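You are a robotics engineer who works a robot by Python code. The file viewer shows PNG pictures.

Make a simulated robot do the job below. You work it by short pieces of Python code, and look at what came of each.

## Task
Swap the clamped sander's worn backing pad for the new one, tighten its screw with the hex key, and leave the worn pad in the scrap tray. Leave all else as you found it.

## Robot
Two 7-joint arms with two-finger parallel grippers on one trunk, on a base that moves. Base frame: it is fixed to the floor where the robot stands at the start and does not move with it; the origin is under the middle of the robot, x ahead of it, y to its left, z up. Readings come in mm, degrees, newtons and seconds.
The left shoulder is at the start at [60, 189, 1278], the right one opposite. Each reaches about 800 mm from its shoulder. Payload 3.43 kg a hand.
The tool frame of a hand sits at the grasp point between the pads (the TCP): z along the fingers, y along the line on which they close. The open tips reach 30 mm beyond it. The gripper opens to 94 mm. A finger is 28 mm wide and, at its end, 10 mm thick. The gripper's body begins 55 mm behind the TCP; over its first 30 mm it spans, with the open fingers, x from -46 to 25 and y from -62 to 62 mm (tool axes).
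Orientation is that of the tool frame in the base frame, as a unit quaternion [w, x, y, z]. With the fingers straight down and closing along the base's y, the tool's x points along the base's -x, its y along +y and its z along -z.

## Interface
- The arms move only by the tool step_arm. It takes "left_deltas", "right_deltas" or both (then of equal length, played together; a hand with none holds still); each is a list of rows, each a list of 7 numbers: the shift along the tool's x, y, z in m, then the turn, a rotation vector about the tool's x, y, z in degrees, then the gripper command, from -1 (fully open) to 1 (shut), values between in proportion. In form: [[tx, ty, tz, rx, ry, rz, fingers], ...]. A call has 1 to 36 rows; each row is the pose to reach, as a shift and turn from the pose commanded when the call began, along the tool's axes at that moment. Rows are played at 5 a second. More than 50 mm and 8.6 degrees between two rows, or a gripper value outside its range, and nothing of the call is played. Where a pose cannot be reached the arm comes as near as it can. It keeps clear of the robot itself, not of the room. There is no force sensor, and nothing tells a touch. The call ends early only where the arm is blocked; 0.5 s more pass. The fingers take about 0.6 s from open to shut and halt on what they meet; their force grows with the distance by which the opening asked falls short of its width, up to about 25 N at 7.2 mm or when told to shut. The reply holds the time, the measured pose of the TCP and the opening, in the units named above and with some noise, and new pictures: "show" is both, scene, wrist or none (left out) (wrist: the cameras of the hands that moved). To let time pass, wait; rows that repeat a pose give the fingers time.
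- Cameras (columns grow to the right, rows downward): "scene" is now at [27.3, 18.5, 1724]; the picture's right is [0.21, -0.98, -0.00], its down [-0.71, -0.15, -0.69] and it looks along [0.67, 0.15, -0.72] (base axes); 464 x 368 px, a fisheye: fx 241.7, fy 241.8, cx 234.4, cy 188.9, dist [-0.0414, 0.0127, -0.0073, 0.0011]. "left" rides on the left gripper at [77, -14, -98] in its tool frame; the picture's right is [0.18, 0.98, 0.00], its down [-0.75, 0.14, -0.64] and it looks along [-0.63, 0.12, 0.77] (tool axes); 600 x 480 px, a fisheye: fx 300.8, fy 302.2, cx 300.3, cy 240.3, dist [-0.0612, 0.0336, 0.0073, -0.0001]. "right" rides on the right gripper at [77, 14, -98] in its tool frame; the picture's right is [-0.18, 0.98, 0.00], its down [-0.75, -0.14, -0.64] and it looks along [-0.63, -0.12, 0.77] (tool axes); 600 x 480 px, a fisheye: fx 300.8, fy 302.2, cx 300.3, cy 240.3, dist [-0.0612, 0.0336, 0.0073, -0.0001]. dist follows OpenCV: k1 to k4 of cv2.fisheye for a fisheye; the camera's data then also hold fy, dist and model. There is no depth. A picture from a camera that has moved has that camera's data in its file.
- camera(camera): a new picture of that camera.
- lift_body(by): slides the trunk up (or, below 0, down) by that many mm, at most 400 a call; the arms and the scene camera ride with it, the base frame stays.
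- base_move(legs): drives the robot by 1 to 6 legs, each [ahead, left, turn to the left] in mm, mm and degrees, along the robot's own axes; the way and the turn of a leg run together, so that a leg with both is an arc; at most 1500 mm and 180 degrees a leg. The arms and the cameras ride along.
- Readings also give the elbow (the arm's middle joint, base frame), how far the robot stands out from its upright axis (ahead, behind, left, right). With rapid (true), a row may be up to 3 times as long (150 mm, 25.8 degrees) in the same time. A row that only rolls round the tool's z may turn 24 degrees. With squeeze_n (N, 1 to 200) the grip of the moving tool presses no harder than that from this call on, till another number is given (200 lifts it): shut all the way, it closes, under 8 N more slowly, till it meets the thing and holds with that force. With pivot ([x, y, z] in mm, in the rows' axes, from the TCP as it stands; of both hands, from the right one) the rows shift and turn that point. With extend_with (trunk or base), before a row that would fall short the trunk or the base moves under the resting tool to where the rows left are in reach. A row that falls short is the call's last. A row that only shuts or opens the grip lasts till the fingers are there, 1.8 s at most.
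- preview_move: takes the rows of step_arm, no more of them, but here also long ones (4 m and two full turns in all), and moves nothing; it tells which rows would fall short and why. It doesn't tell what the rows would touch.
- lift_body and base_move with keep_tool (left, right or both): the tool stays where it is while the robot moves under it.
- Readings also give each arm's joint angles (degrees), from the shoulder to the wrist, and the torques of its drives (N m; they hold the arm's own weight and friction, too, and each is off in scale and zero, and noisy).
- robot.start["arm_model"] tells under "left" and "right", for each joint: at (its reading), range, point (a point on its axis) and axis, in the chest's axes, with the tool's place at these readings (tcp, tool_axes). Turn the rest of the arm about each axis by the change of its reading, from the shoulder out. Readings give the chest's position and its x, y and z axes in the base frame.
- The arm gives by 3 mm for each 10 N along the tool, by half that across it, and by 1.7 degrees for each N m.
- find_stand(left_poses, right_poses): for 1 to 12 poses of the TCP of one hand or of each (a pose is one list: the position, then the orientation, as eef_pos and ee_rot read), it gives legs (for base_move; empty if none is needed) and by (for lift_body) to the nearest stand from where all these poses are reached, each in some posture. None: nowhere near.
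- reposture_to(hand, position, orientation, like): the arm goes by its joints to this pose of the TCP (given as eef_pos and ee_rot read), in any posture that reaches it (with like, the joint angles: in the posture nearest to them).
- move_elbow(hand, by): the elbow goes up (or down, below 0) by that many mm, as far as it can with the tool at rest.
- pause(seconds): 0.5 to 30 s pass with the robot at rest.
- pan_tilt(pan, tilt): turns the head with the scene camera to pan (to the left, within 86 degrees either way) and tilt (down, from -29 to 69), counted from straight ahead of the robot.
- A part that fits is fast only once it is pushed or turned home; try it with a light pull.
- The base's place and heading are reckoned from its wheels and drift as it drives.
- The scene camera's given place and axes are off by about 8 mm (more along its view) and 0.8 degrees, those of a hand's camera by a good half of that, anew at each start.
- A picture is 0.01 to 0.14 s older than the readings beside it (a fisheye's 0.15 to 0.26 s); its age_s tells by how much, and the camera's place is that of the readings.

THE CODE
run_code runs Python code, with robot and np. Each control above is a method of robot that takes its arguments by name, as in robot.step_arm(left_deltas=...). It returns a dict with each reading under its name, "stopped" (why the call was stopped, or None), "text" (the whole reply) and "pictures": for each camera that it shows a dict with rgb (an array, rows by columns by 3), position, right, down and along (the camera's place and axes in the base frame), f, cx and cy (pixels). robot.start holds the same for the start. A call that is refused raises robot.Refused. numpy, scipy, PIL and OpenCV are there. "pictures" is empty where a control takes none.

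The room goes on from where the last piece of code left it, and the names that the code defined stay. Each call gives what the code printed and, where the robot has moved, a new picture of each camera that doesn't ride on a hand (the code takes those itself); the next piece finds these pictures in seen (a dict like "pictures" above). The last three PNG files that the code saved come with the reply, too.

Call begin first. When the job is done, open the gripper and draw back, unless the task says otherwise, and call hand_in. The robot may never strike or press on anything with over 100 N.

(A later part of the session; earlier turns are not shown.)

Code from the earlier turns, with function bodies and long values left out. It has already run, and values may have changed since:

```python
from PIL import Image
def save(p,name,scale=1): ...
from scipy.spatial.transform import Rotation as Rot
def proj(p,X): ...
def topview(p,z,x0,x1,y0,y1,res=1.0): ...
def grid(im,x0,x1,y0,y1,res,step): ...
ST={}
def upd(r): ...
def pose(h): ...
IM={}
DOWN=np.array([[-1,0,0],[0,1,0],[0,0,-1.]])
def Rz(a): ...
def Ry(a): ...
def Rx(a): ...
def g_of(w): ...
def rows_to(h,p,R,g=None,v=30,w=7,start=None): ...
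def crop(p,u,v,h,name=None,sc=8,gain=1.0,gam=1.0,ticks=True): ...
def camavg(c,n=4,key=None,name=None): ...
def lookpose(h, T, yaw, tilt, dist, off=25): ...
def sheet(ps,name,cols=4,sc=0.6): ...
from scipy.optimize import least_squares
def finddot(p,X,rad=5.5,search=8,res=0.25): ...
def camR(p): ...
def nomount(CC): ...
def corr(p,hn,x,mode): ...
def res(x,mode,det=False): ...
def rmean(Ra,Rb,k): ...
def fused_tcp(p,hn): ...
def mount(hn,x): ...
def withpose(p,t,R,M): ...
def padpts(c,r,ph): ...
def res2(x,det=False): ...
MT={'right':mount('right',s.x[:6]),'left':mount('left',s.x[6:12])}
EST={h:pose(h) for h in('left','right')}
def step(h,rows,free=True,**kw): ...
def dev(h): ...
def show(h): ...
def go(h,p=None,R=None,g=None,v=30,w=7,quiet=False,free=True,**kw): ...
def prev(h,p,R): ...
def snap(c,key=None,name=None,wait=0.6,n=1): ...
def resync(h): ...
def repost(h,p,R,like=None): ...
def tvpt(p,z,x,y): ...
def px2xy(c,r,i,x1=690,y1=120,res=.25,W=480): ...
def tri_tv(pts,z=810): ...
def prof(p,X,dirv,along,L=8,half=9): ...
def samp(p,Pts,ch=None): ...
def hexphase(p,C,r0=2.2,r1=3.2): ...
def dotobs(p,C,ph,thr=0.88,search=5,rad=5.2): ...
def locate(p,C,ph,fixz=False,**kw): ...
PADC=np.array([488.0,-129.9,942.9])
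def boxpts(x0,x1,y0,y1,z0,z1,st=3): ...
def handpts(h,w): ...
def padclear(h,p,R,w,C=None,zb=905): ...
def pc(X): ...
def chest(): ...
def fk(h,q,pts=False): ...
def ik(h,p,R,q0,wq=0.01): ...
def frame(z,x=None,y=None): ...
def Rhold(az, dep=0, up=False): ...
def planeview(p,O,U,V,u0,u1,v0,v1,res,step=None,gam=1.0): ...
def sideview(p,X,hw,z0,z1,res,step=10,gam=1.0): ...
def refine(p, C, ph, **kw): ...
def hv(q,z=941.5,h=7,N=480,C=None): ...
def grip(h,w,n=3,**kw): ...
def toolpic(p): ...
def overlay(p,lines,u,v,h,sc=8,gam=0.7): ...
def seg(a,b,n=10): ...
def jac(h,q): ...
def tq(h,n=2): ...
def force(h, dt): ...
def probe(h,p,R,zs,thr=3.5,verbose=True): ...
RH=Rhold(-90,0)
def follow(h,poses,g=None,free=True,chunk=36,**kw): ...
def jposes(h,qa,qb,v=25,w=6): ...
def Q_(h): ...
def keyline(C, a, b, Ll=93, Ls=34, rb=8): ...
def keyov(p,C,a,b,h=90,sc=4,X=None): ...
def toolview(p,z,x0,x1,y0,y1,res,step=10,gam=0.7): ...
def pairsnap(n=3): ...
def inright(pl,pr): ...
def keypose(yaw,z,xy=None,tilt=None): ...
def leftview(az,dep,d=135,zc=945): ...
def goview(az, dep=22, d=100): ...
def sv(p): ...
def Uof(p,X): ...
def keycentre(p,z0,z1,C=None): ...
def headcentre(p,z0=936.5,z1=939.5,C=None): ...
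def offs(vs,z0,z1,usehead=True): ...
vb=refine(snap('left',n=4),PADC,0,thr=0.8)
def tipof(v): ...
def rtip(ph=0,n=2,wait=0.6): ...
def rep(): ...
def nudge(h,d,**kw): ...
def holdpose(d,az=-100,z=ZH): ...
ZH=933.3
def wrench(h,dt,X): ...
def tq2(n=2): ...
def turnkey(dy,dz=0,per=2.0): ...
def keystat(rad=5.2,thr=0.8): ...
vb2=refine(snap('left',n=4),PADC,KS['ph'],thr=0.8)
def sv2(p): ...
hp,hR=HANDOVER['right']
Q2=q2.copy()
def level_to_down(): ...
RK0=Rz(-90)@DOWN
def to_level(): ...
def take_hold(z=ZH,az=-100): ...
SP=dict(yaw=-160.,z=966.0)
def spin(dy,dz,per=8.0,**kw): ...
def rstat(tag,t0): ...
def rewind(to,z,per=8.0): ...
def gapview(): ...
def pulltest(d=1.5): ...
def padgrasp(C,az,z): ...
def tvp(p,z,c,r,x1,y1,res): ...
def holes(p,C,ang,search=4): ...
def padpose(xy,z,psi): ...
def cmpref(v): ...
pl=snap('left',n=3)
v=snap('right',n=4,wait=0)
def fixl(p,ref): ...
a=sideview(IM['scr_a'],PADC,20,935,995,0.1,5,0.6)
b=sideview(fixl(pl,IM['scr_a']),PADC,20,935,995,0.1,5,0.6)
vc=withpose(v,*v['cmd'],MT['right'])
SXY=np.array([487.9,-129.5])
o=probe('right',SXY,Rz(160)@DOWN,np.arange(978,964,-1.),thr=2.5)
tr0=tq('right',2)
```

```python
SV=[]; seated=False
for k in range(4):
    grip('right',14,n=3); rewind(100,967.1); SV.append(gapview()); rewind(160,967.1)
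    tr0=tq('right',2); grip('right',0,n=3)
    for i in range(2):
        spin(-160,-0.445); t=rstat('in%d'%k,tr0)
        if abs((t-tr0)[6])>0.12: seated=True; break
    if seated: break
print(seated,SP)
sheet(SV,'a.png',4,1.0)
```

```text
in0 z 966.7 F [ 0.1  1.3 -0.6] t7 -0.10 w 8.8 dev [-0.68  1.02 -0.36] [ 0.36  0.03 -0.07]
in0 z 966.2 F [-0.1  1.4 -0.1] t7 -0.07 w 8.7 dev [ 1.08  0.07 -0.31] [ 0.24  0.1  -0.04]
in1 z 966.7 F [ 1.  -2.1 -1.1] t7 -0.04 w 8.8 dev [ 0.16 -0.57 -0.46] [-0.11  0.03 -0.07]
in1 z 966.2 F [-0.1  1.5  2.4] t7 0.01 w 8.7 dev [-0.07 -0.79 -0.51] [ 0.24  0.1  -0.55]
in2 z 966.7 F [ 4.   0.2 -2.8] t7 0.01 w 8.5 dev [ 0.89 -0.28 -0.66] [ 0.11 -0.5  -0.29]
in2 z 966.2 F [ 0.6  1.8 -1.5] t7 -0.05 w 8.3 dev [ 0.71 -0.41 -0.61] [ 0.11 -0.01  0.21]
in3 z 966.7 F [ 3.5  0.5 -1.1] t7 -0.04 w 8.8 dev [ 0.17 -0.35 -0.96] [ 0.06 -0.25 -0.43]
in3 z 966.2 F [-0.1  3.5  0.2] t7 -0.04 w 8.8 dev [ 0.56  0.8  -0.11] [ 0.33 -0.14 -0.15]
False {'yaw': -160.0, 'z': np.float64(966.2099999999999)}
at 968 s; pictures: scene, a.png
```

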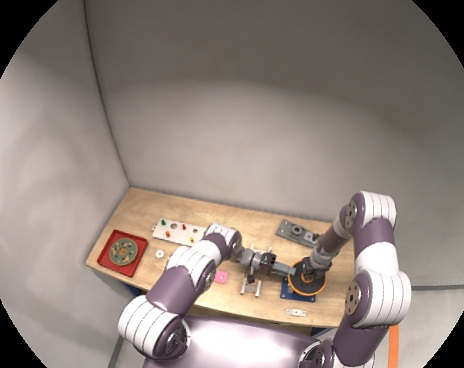

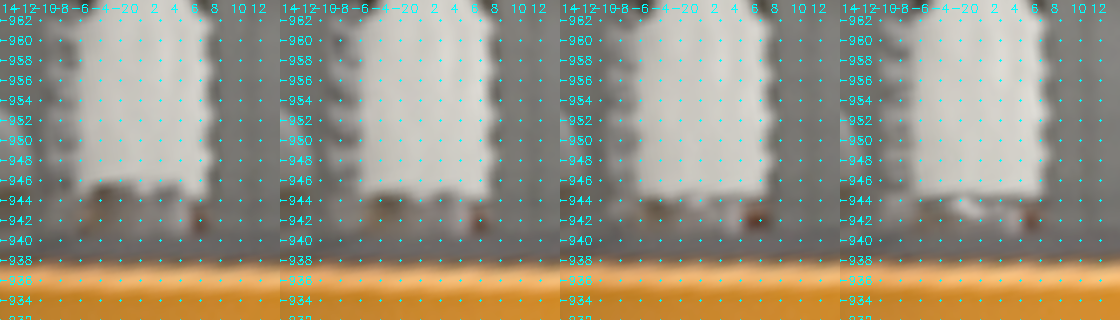

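```python
for k in range(2):
    grip('right',14,n=3); rewind(160,966.9)
    tr0=tq('right',3); grip('right',0,n=3)
    for i in range(8):
        spin(-40,-0.1); t=tq('right',3); print(k,SP['yaw'],'t7 %.3f'%(t-tr0)[6],ST['right_grip_width'],force('right',t-tr0).round(1),dev('right')[1][2])
        if abs((t-tr0)[6])>0.13: seated=True; break
    if seated: break
print(seated,SP)
```

```text
0 120.0 t7 0.020 8.9 [ 0.6  2.2 -0.7] 0.0
0 80.0 t7 -0.023 8.8 [ 2.8  3.1 -0.8] -0.22
0 40.0 t7 -0.007 8.9 [2.7 3.1 1.6] -0.37
0 0.0 t7 0.003 8.9 [ 3.   3.3 -0.6] -0.32
0 -40.0 t7 -0.040 8.9 [ 1.4 -0.9 -0.6] 0.09
0 -80.0 t7 0.053 8.5 [ 0.1  1.8 -0.2] 0.1
0 -120.0 t7 -0.020 8.9 [ 1.3 -0.1 -0.2] 0.02
0 -160.0 t7 0.027 9.0 [ 0.4 -0.7  3.1] -0.19
1 120.0 t7 -0.023 9.1 [-0.5  2.2  1. ] 0.11
1 80.0 t7 0.000 9.0 [ 0.9 -0.2 -0. ] -0.13
1 40.0 t7 0.030 8.4 [ 0.9 -0.9  0.7] 0.04
1 0.0 t7 -0.063 9.1 [ 0.6 -1.2  2.3] -0.07
1 -40.0 t7 -0.010 9.1 [-0.1  2.7  0.7] 0.32
1 -80.0 t7 -0.027 8.5 [-0.2  1.3  0.9] 0.1
1 -120.0 t7 -0.060 9.1 [ 0.7 -0.3 -0. ] 0.18
1 -160.0 t7 0.017 9.2 [-0.6  2.9  3.1] 0.06
False {'yaw': -160.0, 'z': np.float64(966.0999999999998)}
at 1029 s; pictures: scene
```

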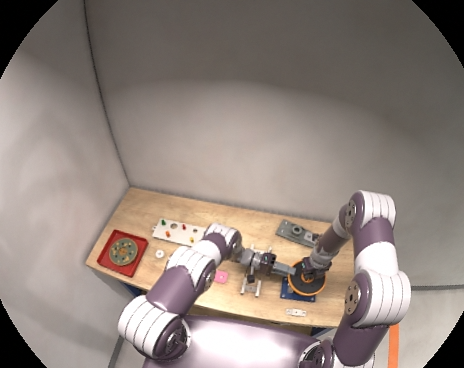

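```python
grip('right',14,n=3)
go('right',[*SXY,985],None,v=5,free=False,quiet=True)
go('right',[480,-190,1040],Rz(-60)@DOWN,quiet=True)
grip('left',36); go('left',*holdpose(150,z=ZH),v=12,free=False,quiet=True)
go('left',*leftview(-100,22,170),quiet=True); grip('left',0)
goview(-48,28); vb3=snap('left',n=5)
NPC=np.array([488.0,-129.9,936.6])
def refine_h(p,ang=90,C=None,thr=0.6,use=(1,-1),search=3):
    C=NPC if C is None else C
    ob=[(C+s*15*np.array([np.cos(np.radians(ang)),np.sin(np.radians(ang)),0]),uv) for s,uv,sc,Y in holes(p,C,ang,search) if s in use and sc>thr]
    t,R=p['T']; M=MT[p['hand']]
    def mk(x): return withpose(p,t+x[:3],Rot.from_rotvec(x[3:],degrees=True).as_matrix()@R,M)
    def f(x):
        q=mk(x); return np.r_[np.ravel([proj(q,X)-uv for X,uv in ob])/0.25,x[:3]/0.7,x[3:]/0.1]
    s=least_squares(f,np.zeros(6)); q=mk(s.x); q['fit']=(len(ob),s.x.round(2)); return q
qs=[refine_h(p) for p in(vb,vb2,vb3)]; print([q['fit'] for q in qs])
Image.fromarray(np.vstack([sv2(q) for q in qs])).save('a.png')
```

```text
[(2, array([ 0.04, -0.06, -0.19,  0.03,  0.  , -0.01])), (2, array([ 0.07,  0.06, -0.13,  0.01,  0.  ,  0.  ])), (2, array([ 0.16, -0.56,  0.81, -0.03, -0.02, -0.01]))]
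at 1045 s; pictures: scene, a.png
```

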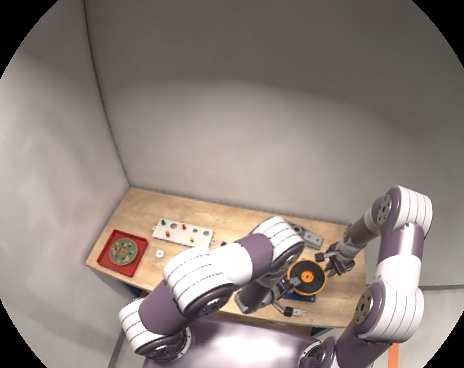

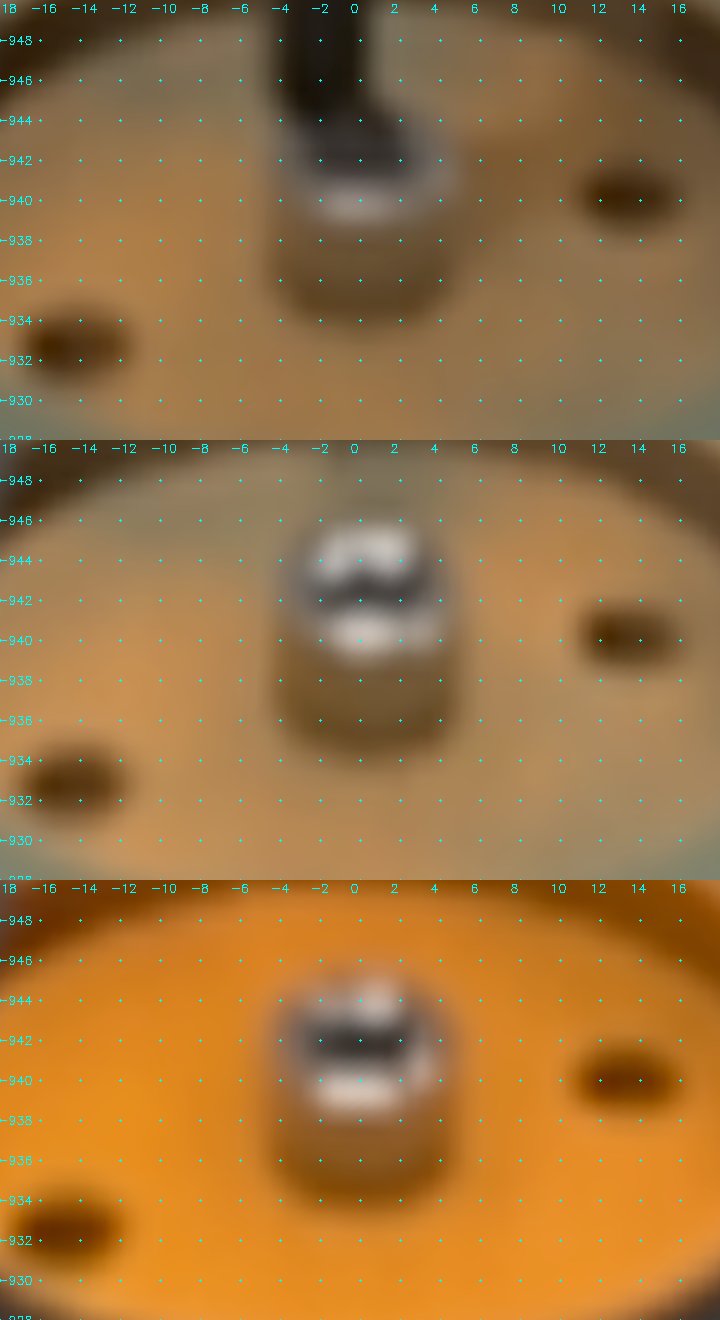

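```python
goview(-75,25,130); go('left',[470,20,1010],Rhold(-85,20),quiet=True); go('left',[500,110,1030],Rhold(-90,10))
grip('right',94)
go('right',[540,-139,1030],DOWN,quiet=True)
RT=Ry(-27)@DOWN
go('right',[562,-139,1005],RT,quiet=True); go('right',[565,-130,985],RT,v=8)
CV=[]
for t in ([560,-130,974],[565,-130,962],[568,-130,953],[568,-126,954]):
    t=np.array(t,float); cl=padclear('right',t,RT,94,zb=926); print(round(cl,1))
    if cl<5.5: continue
    go('right',t,RT,v=6,quiet=True); q=snap('right',n=8); CV.append(q)
show('right')
def hv(q,z=942,h=7,N=480,C=None):
    C=PADC if C is None else C
    t=topview(q,z,C[0]-h,C[0]+h,C[1]-h,C[1]+h,2*h/N).astype(np.float32)[:N,:N,2]
    c=t[N//3:2*N//3,N//3:2*N//3]; lo,hi=np.percentile(c,1),np.percentile(c,99)+25
    t=np.clip((t-lo)/(hi-lo)*0.9+0.05,0,1)**0.7; return np.repeat((t*255).astype(np.uint8)[...,None],3,2)
sheet([hv(q) for q in CV],'a.png',2,1.0)
```

```text
left cmd [ 500.1  110.  1030.2] z [-0.001 -0.985 -0.174] y [ 0.001  0.174 -0.985] dev [ 0.79 -0.24  1.22] [ 0.2  -0.18 -0.25] w 0.0 q [11.0, 63.8, 22.0, 87.2, -102.5, -81.2, 96.6] t 1049.7
right cmd [ 565.  -129.9  984.8] z [ 0.454  0.    -0.891] y [-0.  1.  0.] dev [ 0.19  0.67 -1.4 ] [0.02 0.03 0.02] w 93.6 q [-1.2, 31.4, 44.3, 92.7, 2.3, -15.5, -0.9] t 1055.7
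9.7
8.9
7.7
6.1
right cmd [ 568. -126.  954.] z [ 0.454 -0.    -0.891] y [-0.  1.  0.] dev [-0.01  1.52  0.6 ] [0.13 0.01 0.05] w 93.6 q [-1.7, 37.2, 45.0, 88.4, 2.8, -17.7, -0.9] t 1061.3
at 1061 s; pictures: scene, a.png
```

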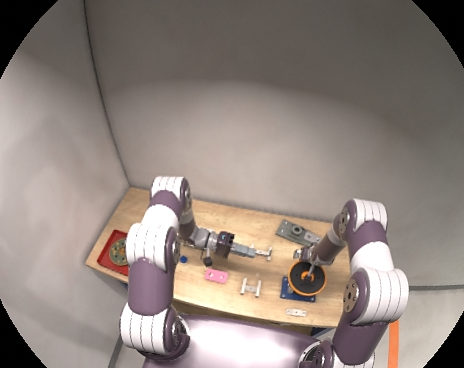

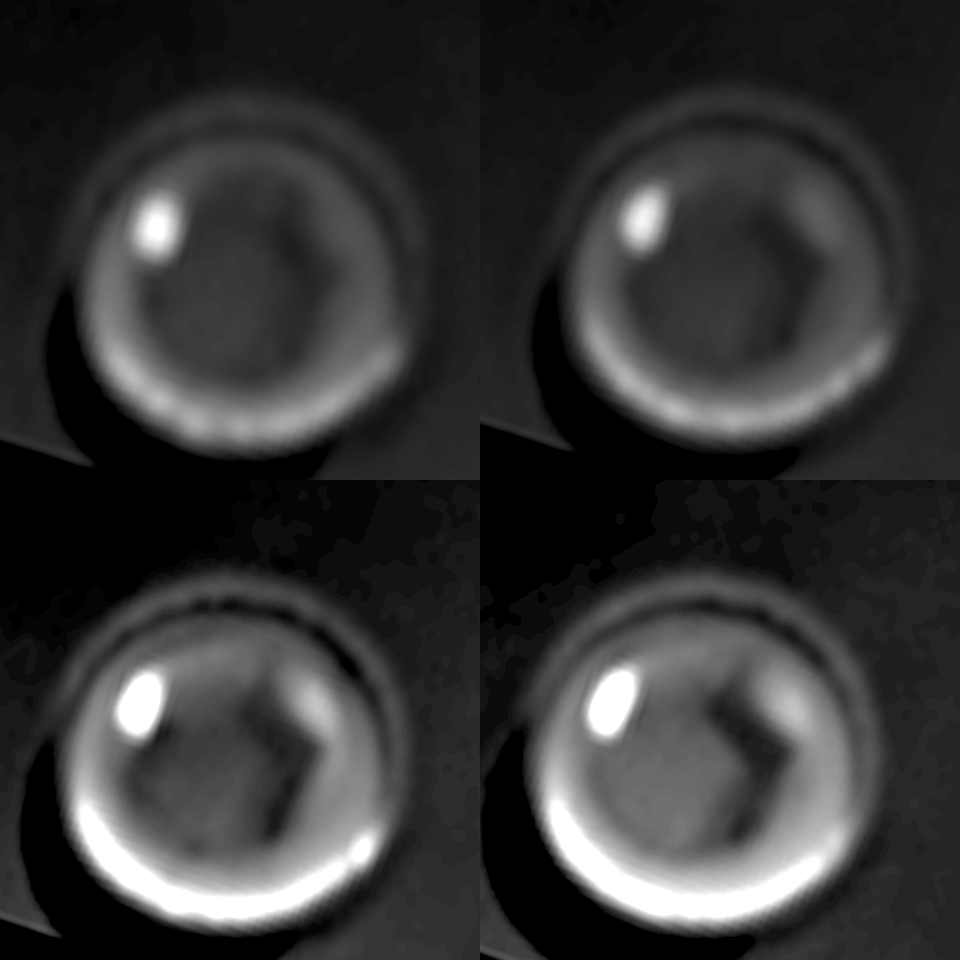

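```python
go('right',[566,-135,985],RT,v=8,quiet=True); go('right',[562,-139,1020],RT,quiet=True)
repost('right',[440,-280,1080],DOWN,like=[25,15,25,110,0,28,-25])
repost('left',[600,60,980],RK0,like=[-20,55,10,80,0,35,-70])
grip('left',14)
go('left',[622.6,43.5,900],RK0,quiet=True); go('left',[622.6,43.5,862],RK0,v=10,quiet=True); go('left',[622.6,43.5,856],RK0,v=3)
pb=snap('left',n=2); pbc=withpose(pb,*pb['cmd'],MT['left'])
Image.fromarray(np.hstack([grid(topview(pbc,z,590,680,0,120,0.2),590,680,0,120,0.2,10) for z in(813.5,810.6)])).save('a.png')
```

```text
right cmd [ 440. -280. 1080.] z [ 0.  0. -1.] y [0. 1. 0.] dev [ 0.34 -0.02  0.1 ] [ 0.03 -0.36  0.15] w 93.6 q [25.6, 15.8, 33.3, 105.6, 0.7, 25.0, -26.2] t 1064.8
left cmd [600.  60. 980.] z [ 0.  0. -1.] y [1. 0. 0.] dev [-0.44 -0.12  0.4 ] [ 0.16 -0.04  0.05] w 0.0 q [-21.4, 66.3, -3.0, 78.9, -0.2, 37.6, -68.6] t 1068.2
left cmd [622.5  43.5 856. ] z [-0.     0.001 -1.   ] y [ 1. -0. -0.] dev [-0.6  -0.12 -0.18] [ 0.22  0.02 -0.04] w 14.1 q [-22.2, 92.0, -4.9, 51.7, -0.2, 41.1, -67.8] t 1072.3
at 1073 s; pictures: scene, a.png
```

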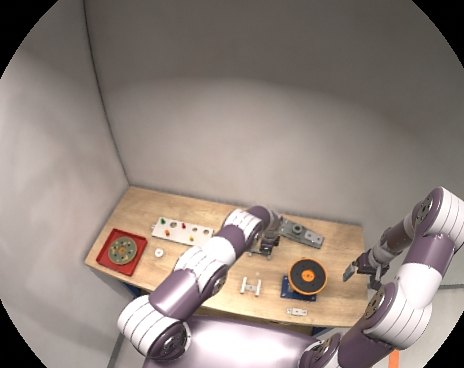

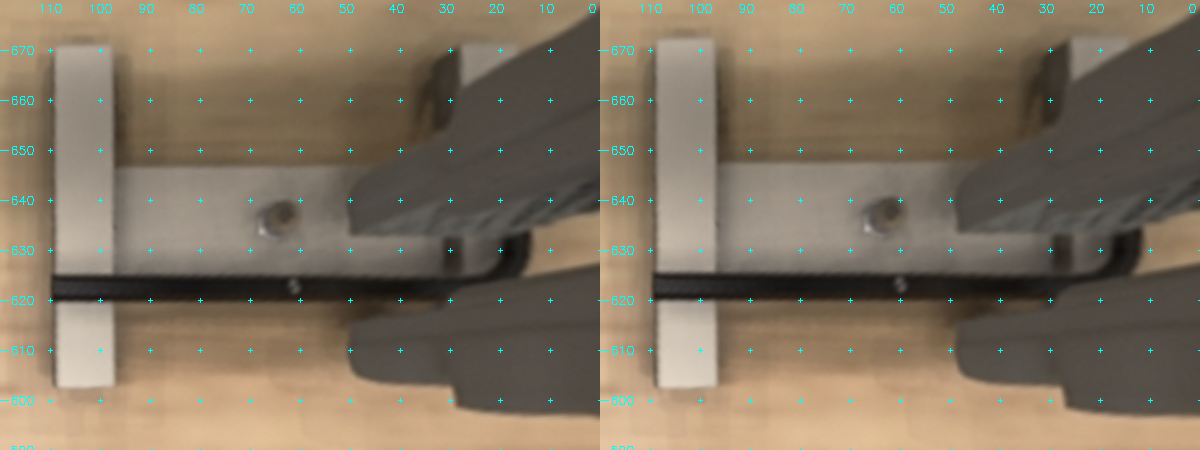

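```python
go('left',[622.6,43.9,846],RK0,v=4,free=False,quiet=True)
o=probe('left',[622.6,43.9],RK0,np.arange(841,831,-1.),thr=2.0)
zc=o[-1][0]+o[-1][1]/3.8; print('contact',zc)
if zc<836:
    go('left',[622.6,43.9,zc+1.0],RK0,free=False,quiet=True)
    print(grip('left',0,n=5))
    go('left',[622.6,43.9,845],RK0,v=3,free=False,quiet=True)
    go('left',[622.6,43.9,900],RK0,v=10)
    pl=snap('left',n=2); Image.fromarray(toolview(pl,21.5,-30,80,-30,40,0.2)).save('a.png')
```

```text
841.0 [ 0.79  1.17 -0.2 ] [ 0.07 -0.22  0.41  0.24  0.04 -0.08  0.03] [ 0.7 -0.4 -0.6]
840.0 [-0.07  0.83 -1.  ] [-0.14 -0.28  0.26  0.04  0.04 -0.06  0.02] [ 0.5  0.1 -0.5]
839.0 [ 0.44 -0.12  0.2 ] [-0.1  -0.28  0.03  0.12  0.04 -0.09  0.02] [ 0.4  0.  -0.6]
838.0 [ 0.21 -0.34 -1.4 ] [ 0.   -0.34  0.1   0.02  0.04 -0.09  0.03] [ 0.3 -0.1 -0.6]
837.0 [ 0.21 -0.34 -0.5 ] [ 0.06 -0.46  0.17  0.28  0.   -0.07  0.04] [ 0.9 -0.5 -1.4]
836.0 [ 0.34 -0.52  0.1 ] [ 0.16 -0.27  0.01 -0.12  0.01  0.01  0.02] [-0.  -0.3 -0.4]
835.0 [-0.21 -0.91 -0.1 ] [-0.16 -0.44  0.09  0.08  0.01 -0.07  0.03] [ 0.6  0.1 -1. ]
834.0 [ 0.13 -0.07 -1.2 ] [-0.34  0.04  0.35  0.26  0.08 -0.08  0.02] [ 0.7  0.4 -0. ]
833.0 [ 0.13 -0.07 -0.2 ] [-0.56  1.14  0.71  0.17  0.18 -0.22  0.03] [-0.7  1.4  3.2]
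contact 833.8385018462898
4.9
left cmd [622.6  43.8 900. ] z [ 0.  0. -1.] y [ 1. -0.  0.] dev [-0.29 -0.44  0.17] [ 0.05 -0.09 -0.04] w 4.9 q [-22.2, 83.0, -3.2, 59.3, -0.3, 40.9, -67.8] t 1089.4
at 1090 s; pictures: scene, a.png
```

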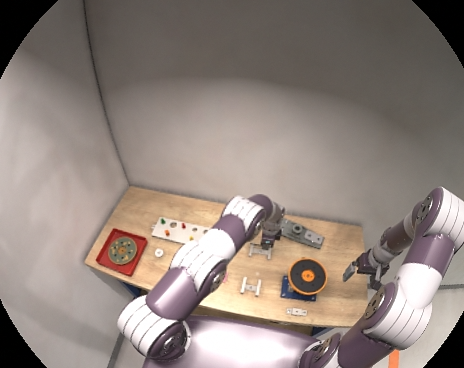

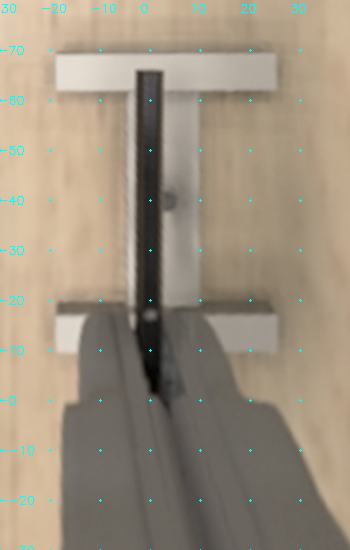

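```python
go('left',[580,100,1010],RK0,v=20,quiet=True)
go('left',[520,130,1040],DOWN,v=20)
qa=Q_('left'); q1=np.array([qa[0],48,22,105,0,-45,qa[6]])
r=follow('left',jposes('left',qa,q1)); show('left')
if not r['bad'] and abs(Q_('left')[4])<40:
    q2,e=ik('left',np.array([500,130,1000.]),RH,Q2)
    r=follow('left',jposes('left',Q_('left'),q2)); show('left')
    go('left',[500,130,980],RH,v=7)
    grip('right',22)
    go('right',[450,-100,1080],Rz(60)@DOWN,quiet=True)
    go('right',[463.4,110,1060],hR,quiet=True)
    go('right',[463.4,110,1025],hR,v=10)
    pr=snap('right',n=2)
    Image.fromarray(toolview(pr,44,-40,80,-30,30,0.125)).save('a.png')
```

```text
left cmd [ 520.1  130.1 1040. ] z [-0.001 -0.    -1.   ] y [-0.  1. -0.] dev [0.57 0.59 0.09] [-0.05  0.22  0.16] w 4.9 q [-15.9, 40.7, 8.7, 103.9, 0.3, 26.8, 15.6] t 1094.8
left cmd [ 611.4  105.3 1004.4] z [ 0.737 -0.207 -0.644] y [ 0.095  0.974 -0.205] dev [-0.32  0.98  0.92] [0.27 0.05 0.03] w 4.9 q [-16.0, 46.6, 24.1, 104.1, 0.4, -44.8, 15.3] t 1097.1
left cmd [ 500.   130.1 1000.3] z [-0. -1.  0.] y [ 0.001 -0.    -1.   ] dev [-0.71 -0.19  0.05] [-0.14  0.08  0.13] w 4.9 q [14.5, 77.0, 16.7, 80.1, -104.5, -91.7, 95.9] t 1102.3
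left cmd [500.  130.  979.9] z [ 0. -1.  0.] y [-0. -0. -1.] dev [-0.31 -0.17 -0.79] [-0.14  0.03  0.09] w 4.9 q [14.5, 81.2, 16.1, 76.3, -104.4, -91.7, 96.1] t 1103.4
right cmd [ 463.3  110.  1025. ] z [-0.001 -0.001 -1.   ] y [-0.008 -1.     0.001] dev [-0.77 -0.11 -0.  ] [-0.24  0.27 -0.22] w 22.1 q [-37.0, 39.1, 18.2, 95.3, -0.1, 27.6, -142.3] t 1112.9
at 1113 s; pictures: scene, a.png
```

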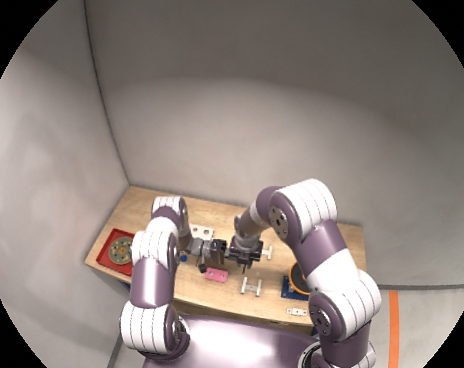

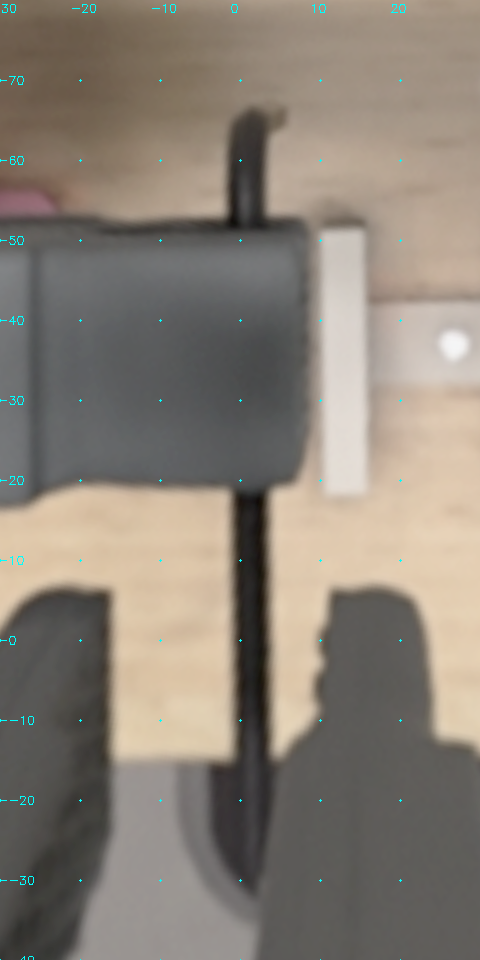

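```python
hR2=Rz(180.1)@DOWN
go('right',[463.3,108.4,997.6],hR2,v=5,free=False)
pr=snap('right',n=2)
Image.fromarray(toolview(pr,16.5,-40,80,-30,30,0.125)).save('a.png')
```

```text
right cmd [463.3 108.4 997.6] z [-0. -0. -1.] y [ 0.002 -1.    -0.   ] dev [0.25 0.02 0.1 ] [-0.06 -0.22 -0.06] w 22.1 q [-36.9, 42.3, 19.7, 93.8, -0.7, 24.0, -142.3] t 1115.1
at 1116 s; pictures: scene, a.png
```

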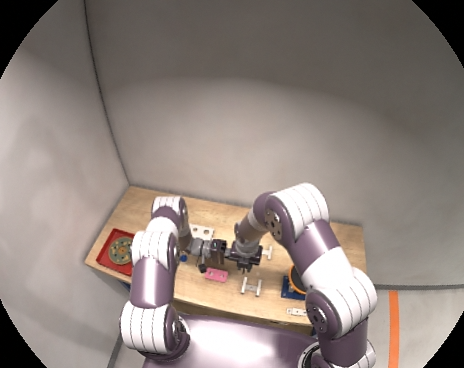

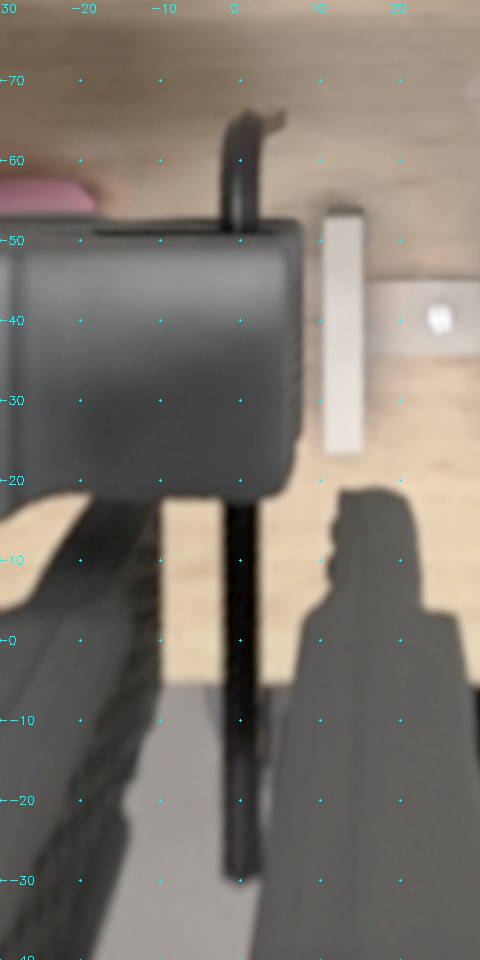

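```python
print(grip('right',0,n=5))
HANDOVER={'left':tuple(x.copy() for x in EST['left']),'right':tuple(x.copy() for x in EST['right'])}
print(grip('left',20,n=4), ST['right_grip_width'])
go('left',[500,175,980],RH,v=10,quiet=True)
grip('left',94)
KP=[]
go('left',[530,170,965],RH,quiet=True); KP.append(pairsnap())
go('right',[480,50,997],Rz(140)@DOWN,quiet=True); go('left',[520,150,965],RH,quiet=True); KP.append(pairsnap())
go('right',[480,60,997],Rz(100)@DOWN,quiet=True); KP.append(pairsnap())
KT=dict(C=np.array([64,-0.3,15.7]),a=np.array([-1,0,0.]),b=np.array([0,0,1.]))
sheet([keyov(inright(pl,pr),KT['C'],KT['a'],KT['b'],60,4,X=KT['C']+[-15,0,15]) for pr,pl in KP],'a.png',3,1.0)
```

```text
3.7
19.8 3.7
at 1128 s; pictures: scene, a.png
```

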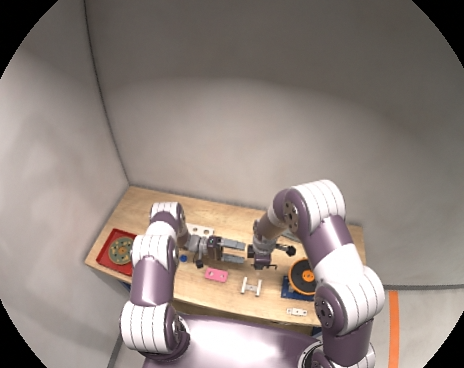

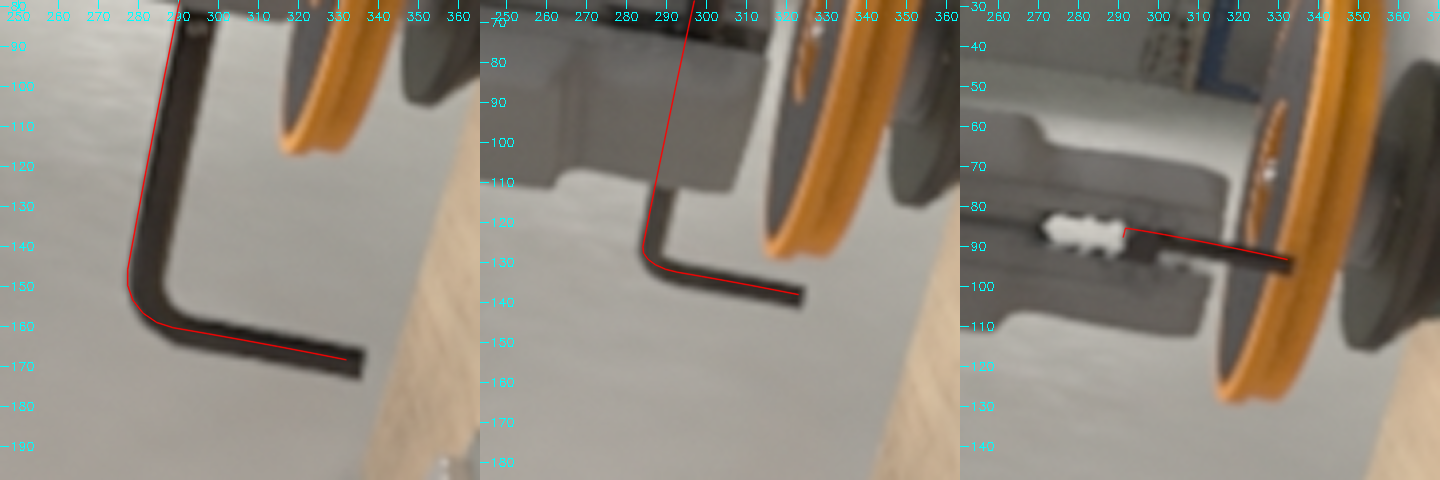

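```python
TIP=np.array([64.0,-0.3,51.3])
go('right',[470,0,1040],Rz(90)@DOWN,quiet=True)
go('right',*keypose(-21,990),quiet=True)
go('right',*keypose(-21,952),v=8,quiet=True); go('right',*keypose(-21,947.5),v=1.5,free=False)
grip('left',0)
go('left',*leftview(-100,22,150),quiet=True)
goview(-105); va=refine_h(snap('left',n=4))
goview(-48,28); vb=refine_h(snap('left',n=4))
for v in(va,vb): print(v['fit'],keycentre(v,953,970),headcentre(v),Uof(v,PADC).round(2))
vr=snap('right',n=4,wait=0); print([ (k,np.round(uv,1)) for k,uv in dotobs(vr,PADC,0,thr=0.7)],locate(vr,PADC,0,thr=0.7))
Image.fromarray(np.hstack([sv(va),sv(vb)])).save('a.png'); save(vr,'b.png',2)
```

```text
right cmd [ 547.9 -152.6  998.8] z [-0. -0. -1.] y [0.358 0.934 0.   ] dev [ 0.71 -0.54 -1.1 ] [-0.15 -0.06  0.14] w 3.7 q [2.3, 41.6, 21.6, 91.6, -0.3, 25.0, 18.9] t 1135.3
(0, array([0., 0., 0., 0., 0., 0.])) (-1.27, -0.01, 4.75, 27) (np.float64(-0.87), np.float64(9.45)) [-0.99 -0.15  0.  ]
(2, array([-0.03, -0.45,  0.77, -0.02, -0.02, -0.02])) (2.55, 1.17, 4.4, 27) (np.float64(0.05), np.float64(9.5)) [-0.38 -0.93  0.  ]
[(1, array([344.5,  87.2])), (3, array([202.4,  96.2])), (4, array([192.8,  20. ]))] (array([ 487.59053905, -129.50595849,  943.1826894 ,   -0.14393546]), 3, 0.07850160152141397)
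at 1146 s; pictures: scene, a.png, b.png
```

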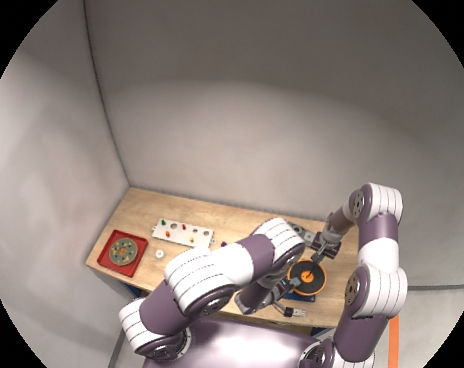

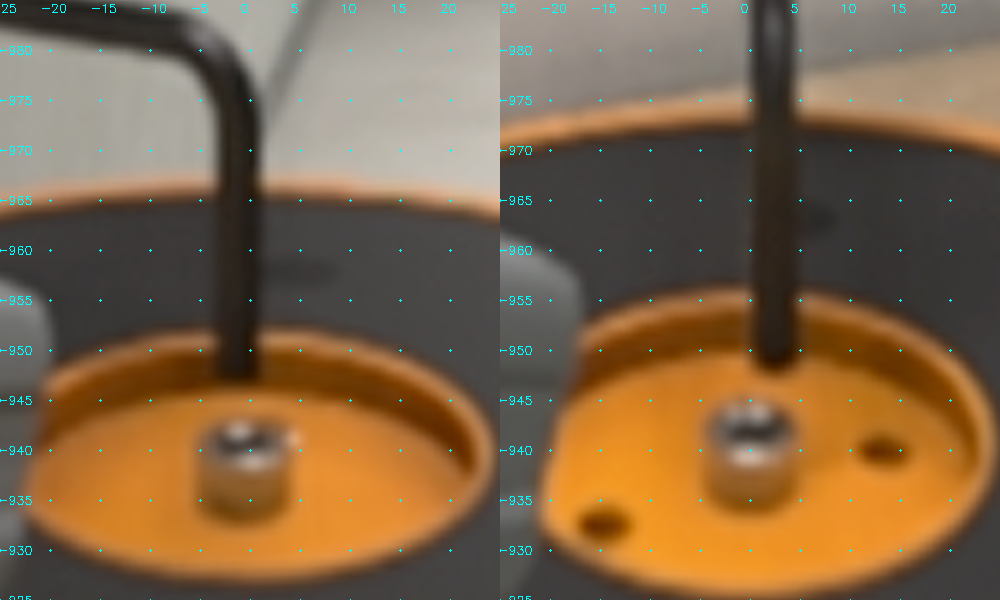

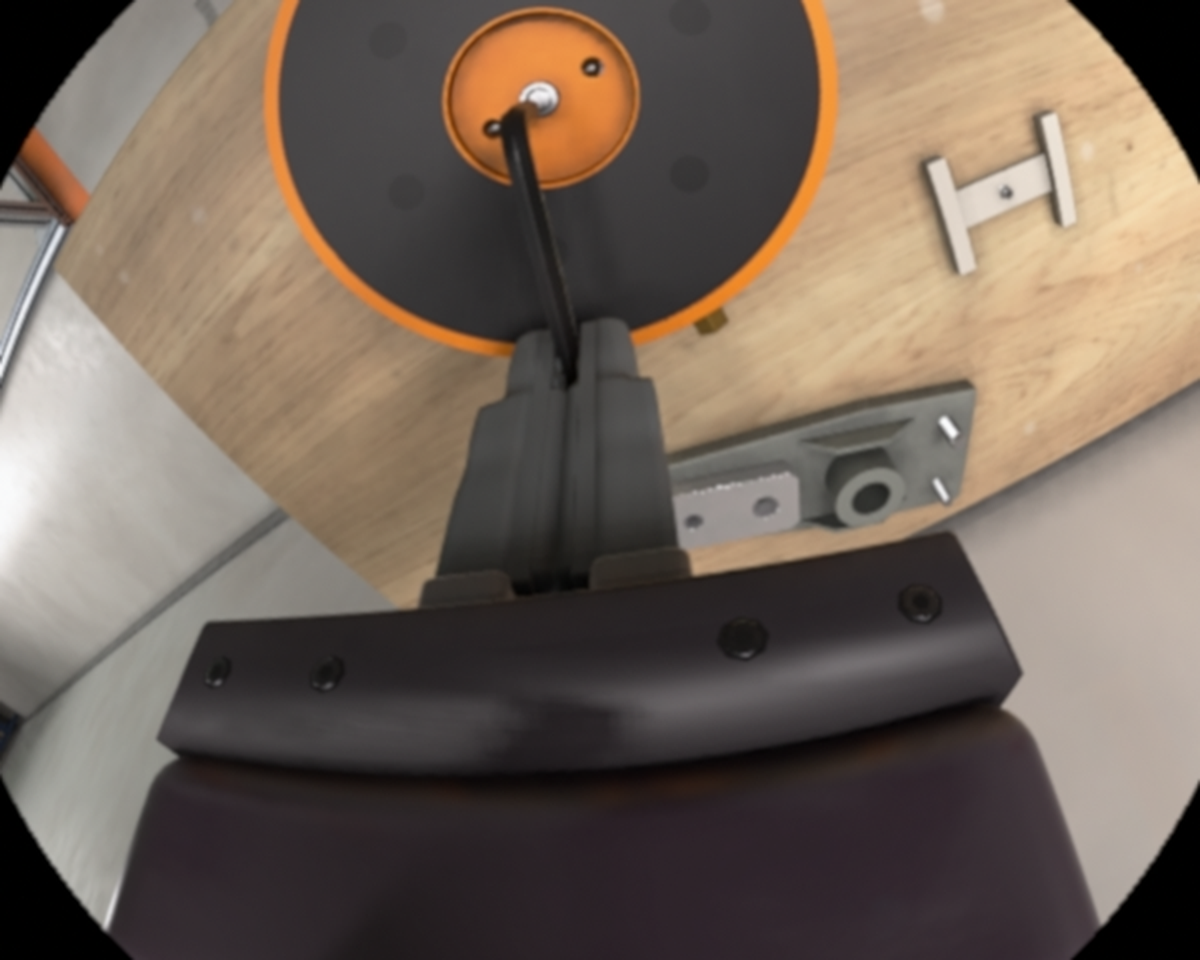

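```python
o=np.linalg.solve(np.array([Uof(v,PADC)[:2] for v in(va,vb)]),[-0.45,2.4]); 
v=refine(vr,PADC,0,thr=0.7); print(o,(tipof(v)-PADC).round(2),v['fit'])
corr_=np.r_[o-(tipof(v)-PADC)[:2],0]; TIPV=TIP+v['T'][1].T@corr_; print(TIPV)
def vtip(n=3,ph=0):
    v=refine(snap('right',n=n),PADC,ph,thr=0.7); return v['T'][0]+v['T'][1]@TIPV-PADC,v
nudge('right',[-o[0],-o[1],-2])
for i in range(4):
    e,v=vtip(); print(e.round(2),v['fit'][0],(EST['right'][0]+EST['right'][1]@TIP-PADC).round(2))
    if np.hypot(*e[:2])<0.25: break
    nudge('right',[-e[0],-e[1],0])
vb=refine_h(snap('left',n=4)); goview(-105); va=refine_h(snap('left',n=4))
for v in(va,vb): print(v['fit'],keycentre(v,951,966),headcentre(v,935.5,938.5))
Image.fromarray(np.hstack([sv(va),sv(vb)])).save('a.png')
```

```text
[ 0.90152001 -2.9568108 ] [ 0.37 -2.77  2.94] (3, array([ 0.33, -0.45, -0.22, -0.02, -0.03, -0.08]), 0.10223247721128975)
[63.43572127 -0.28396108 51.30131881]
[0.42 1.89 1.24] 3 [-0.9   2.96  2.6 ]
[-0.23 -0.28  1.25] 3 [-1.32  1.07  2.6 ]
[-0.19 -0.28  1.27] 3 [-1.09  1.35  2.6 ]
[0.34 0.71 2.04] 3 [-0.91  1.63  2.6 ]
(0, array([0., 0., 0., 0., 0., 0.])) (-0.67, -0.46, 4.85, 29) (np.float64(-0.9), np.float64(9.5))
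(2, array([-0.03, -0.27,  0.89, -0.02, -0.02, -0.02])) (0.13, -1.15, 4.88, 18) (np.float64(-0.1), np.float64(9.5))
at 1156 s; pictures: scene, a.png
```

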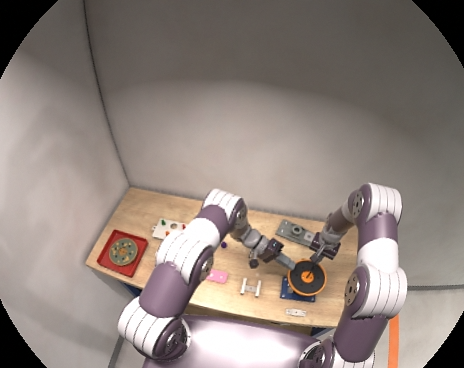

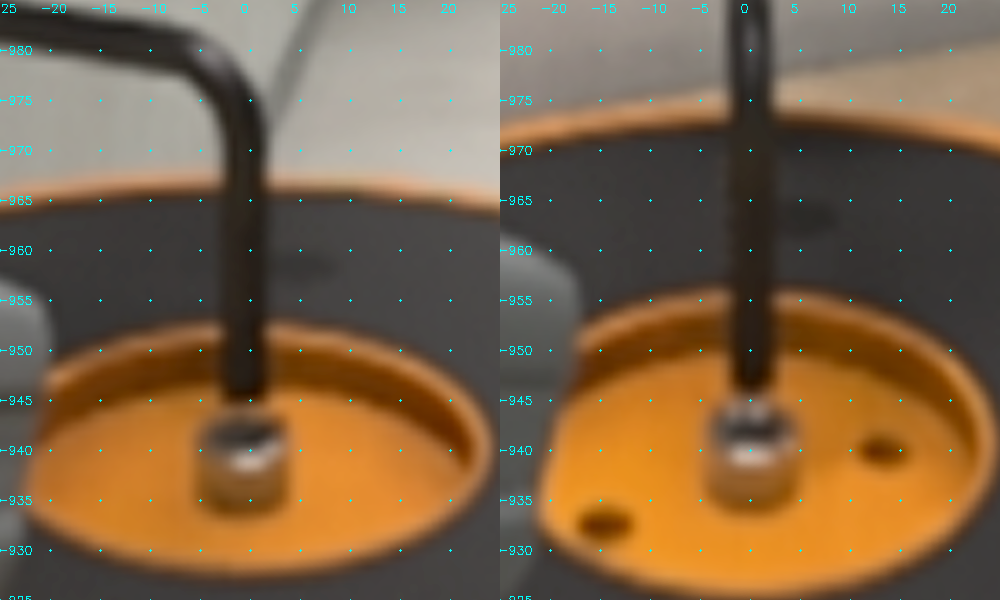

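```python
t0=tq('right',3)
for i in range(14):
    nudge('right',[0,0,-0.8]); e,v=vtip(2); F=force('right',tq('right',2)-t0)
    print(i,'cmd',(EST['right'][0]+EST['right'][1]@TIP-PADC).round(2),'vis',e.round(2),F.round(1))
    if F[2]>3.0: break
    if e[2]>-0.3 and np.hypot(*e[:2])>0.55: nudge('right',[-0.7*e[0],-0.7*e[1],0])
va=snap('left',n=4)
Image.fromarray(np.hstack([sv(va),crop(v,260,55,30,None,10)])).save('a.png')
```

```text
0 cmd [-1.25  0.92  1.8 ] vis [-0.24  0.28  0.61] [-0.1 -0.2  0.2]
1 cmd [-1.25  0.92  1.  ] vis [-0.33  0.32  0.5 ] [ 0.  0. -0.]
2 cmd [-1.25  0.92  0.2 ] vis [-0.37  0.59 -0.51] [-0.2 -0.2  0.4]
3 cmd [-1.25  0.92 -0.6 ] vis [-0.32  0.08 -1.78] [ 0.   0.  -0.1]
4 cmd [-1.25  0.92 -1.4 ] vis [-0.35  0.38 -2.73] [-0.  -0.   0.1]
5 cmd [-1.25  0.92 -2.2 ] vis [-0.41  0.39 -2.49] [ 0.3 -0.3 -0.5]
6 cmd [-1.25  0.92 -3.  ] vis [-0.19  0.25 -3.11] [ 1.8 -1.2  1.6]
7 cmd [-1.25  0.92 -3.8 ] vis [-0.17  0.23 -3.23] [ 1.2 -1.4  3. ]
8 cmd [-1.25  0.92 -4.6 ] vis [ 0.05 -0.16 -5.81] [ 0.2 -0.5  0. ]
9 cmd [-1.25  0.92 -5.4 ] vis [ 0.08 -0.05 -6.14] [ 1.2 -0.8  1. ]
10 cmd [-1.25  0.92 -6.2 ] vis [ 0.08 -0.02 -6.34] [ 1.4 -0.8  1.2]
11 cmd [-1.25  0.92 -7.  ] vis [ 0.1   0.04 -6.05] [ 1.1 -1.   2.6]
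12 cmd [-1.25  0.92 -7.8 ] vis [ 0.26  0.17 -6.38] [ 1.5 -1.2  4.6]
at 1178 s; pictures: scene, a.png
```

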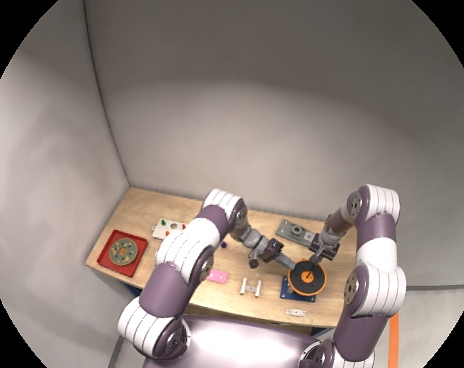

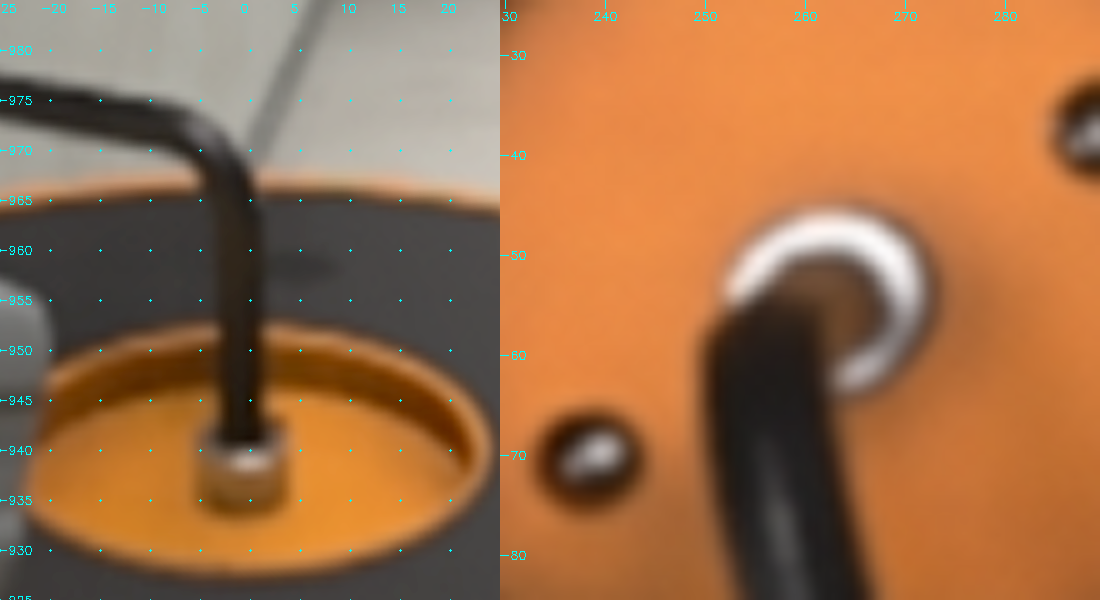

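```python
nudge('right',[0,0,0.6])
goview(-100,22,160); grip('left',36)
TL0=take_hold()
TR0=t0.copy()
ct=EST['right'][0]+EST['right'][1]@TIP
KS=dict(yaw=-21.,z=ct[2],xy=ct[:2]+[0.3,-0.3],ph=0.)
def keystat2():
    b0=np.array(ST['right_joint torques']); a,b=tq2(3); v=snap('right',wait=0,n=2)
    try:
        x,n,e=locate(v,PADC,KS['ph'],thr=0.7)
        if n>=2: KS['ph']=float(x[3])
        v=refine(v,PADC,KS['ph'],thr=0.7)
    except Exception as ex: n=0
    Fl,Ml=wrench('left',a-TL0,PADC); Fr,Mr=wrench('right',b-TR0,PADC); _,Mr0=wrench('right',b0-TR0,PADC)
    tp=v['T'][0]+v['T'][1]@TIPV-PADC
    print('yaw %.0f'%KS['yaw'],'ph %.1f(%d)'%(KS['ph'],n),'tip',tp.round(1),'| L',Fl.round(1),'Mz %.2f'%Ml[2],'| R',Fr.round(1),'Mz %.2f (first %.2f)'%(Mr[2],Mr0[2]),'t7 %.2f'%(b-TR0)[6],'w',ST['right_grip_width'],'dyaw',dev('right')[1][2])
    return v,Ml[2],Mr[2]
LOG=[]; keystat2()
for i in range(12):
    turnkey(-3); v,ml,mr=keystat2(); LOG.append((KS['yaw'],ml,mr))
    if abs(mr)>0.5 or ST['right_grip_width']>5.5: break
pl=snap('left',wait=0); Image.fromarray(np.hstack([sideview(pl,PADC,40,925,1005,0.16,10,0.7),crop(v,270,110,100,None,2.5)])).save('a.png')
```

```text
left cmd [502.2 -49.1 933.3] z [-0.174 -0.985 -0.   ] y [ 0. -0. -1.] dev [-1.03  0.3  -0.4 ] [0.1  0.05 0.1 ] w 36.1 q [-12.5, 97.0, 11.4, 54.6, -87.8, -89.2, 106.9] t 1186.2
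advance [-0.2  0.4  0.4]
15.6
close [ 0.03  0.75  0.5   0.12 -0.12  0.25  0.  ] [ 0.1 -0.2  1.6]
yaw -21 ph -0.0(3) tip [ 0.7  0.1 -7. ] | L [ 0.9  0.4 -0.8] Mz -0.26 | R [ 3.6 -1.3  2.2] Mz 0.03 (first -0.01) t7 0.03 w 3.7 dyaw 0.14
yaw -24 ph -0.2(3) tip [ 0.6 -0.1 -7.1] | L [-0.3 -0.1  0.2] Mz 0.10 | R [ 3.4 -0.5  2.2] Mz 0.03 (first -0.00) t7 -0.03 w 3.7 dyaw 0.04
yaw -27 ph -0.1(3) tip [ 0.8 -0.  -7. ] | L [ 1.5  0.  -1.6] Mz -0.52 | R [ 4.3 -2.3  2.7] Mz 0.02 (first 0.13) t7 0.03 w 3.7 dyaw -0.05
yaw -30 ph -0.1(3) tip [ 0.7 -0.1 -7. ] | L [ 2.3 -0.  -2.7] Mz -0.72 | R [ 4.9 -2.6  2.9] Mz 0.03 (first 0.04) t7 0.02 w 3.7 dyaw -0.03
yaw -33 ph -0.1(3) tip [ 0.6 -0.4 -7.1] | L [ 1.2 -0.1 -1.1] Mz -0.32 | R [ 3.5 -1.2  3.1] Mz 0.05 (first 0.06) t7 -0.00 w 3.7 dyaw -0.01
yaw -36 ph -0.3(4) tip [ 0.6 -0.6 -6.8] | L [ 2.1 -0.2 -2.1] Mz -0.56 | R [ 4.1 -2.3  3.6] Mz 0.06 (first 0.24) t7 0.02 w 3.7 dyaw -0.11
yaw -39 ph -0.1(4) tip [ 0.7 -0.5 -7. ] | L [ 0.7  0.7 -0.5] Mz -0.17 | R [ 3.7 -3.4  3.6] Mz 0.05 (first 0.13) t7 0.07 w 3.7 dyaw 0.25
yaw -42 ph 0.0(4) tip [ 0.7 -0.5 -7. ] | L [ 1.1  0.3 -1.1] Mz -0.33 | R [ 2.  -2.   1.2] Mz 0.05 (first 0.06) t7 0.06 w 3.7 dyaw 0.02
yaw -45 ph 0.2(4) tip [ 0.6 -0.4 -7.2] | L [-1.2  0.7  2.2] Mz 0.46 | R [ 2.1 -2.1  3.4] Mz 0.04 (first 0.05) t7 0.04 w 3.7 dyaw 0.0
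yaw -48 ph -0.1(3) tip [ 0.5 -0.6 -7.3] | L [ 1.5  0.6 -1.3] Mz -0.42 | R [ 3.4 -3.9  2.9] Mz 0.09 (first 0.00) t7 0.10 w 3.7 dyaw 0.1
yaw -51 ph 0.1(4) tip [ 0.3 -0.8 -7.8] | L [-0.8  0.8  1.8] Mz 0.30 | R [ 2.6 -2.5  3.9] Mz 0.08 (first 0.25) t7 0.05 w 3.7 dyaw 0.07
yaw -54 ph 0.1(4) tip [ 0.3 -0.8 -8.3] | L [ 2.4  0.4 -2. ] Mz -0.61 | R [ 2.6 -4.3  4.7] Mz 0.10 (first 0.24) t7 0.13 w 3.7 dyaw 0.03
yaw -57 ph -0.1(3) tip [ 0.4 -0.8 -7.7] | L [ 1.2  0.9 -0.7] Mz -0.26 | R [ 2.2 -4.1  5.1] Mz 0.09 (first 0.15) t7 0.11 w 3.7 dyaw 0.2
at 1218 s; pictures: scene, a.png
```

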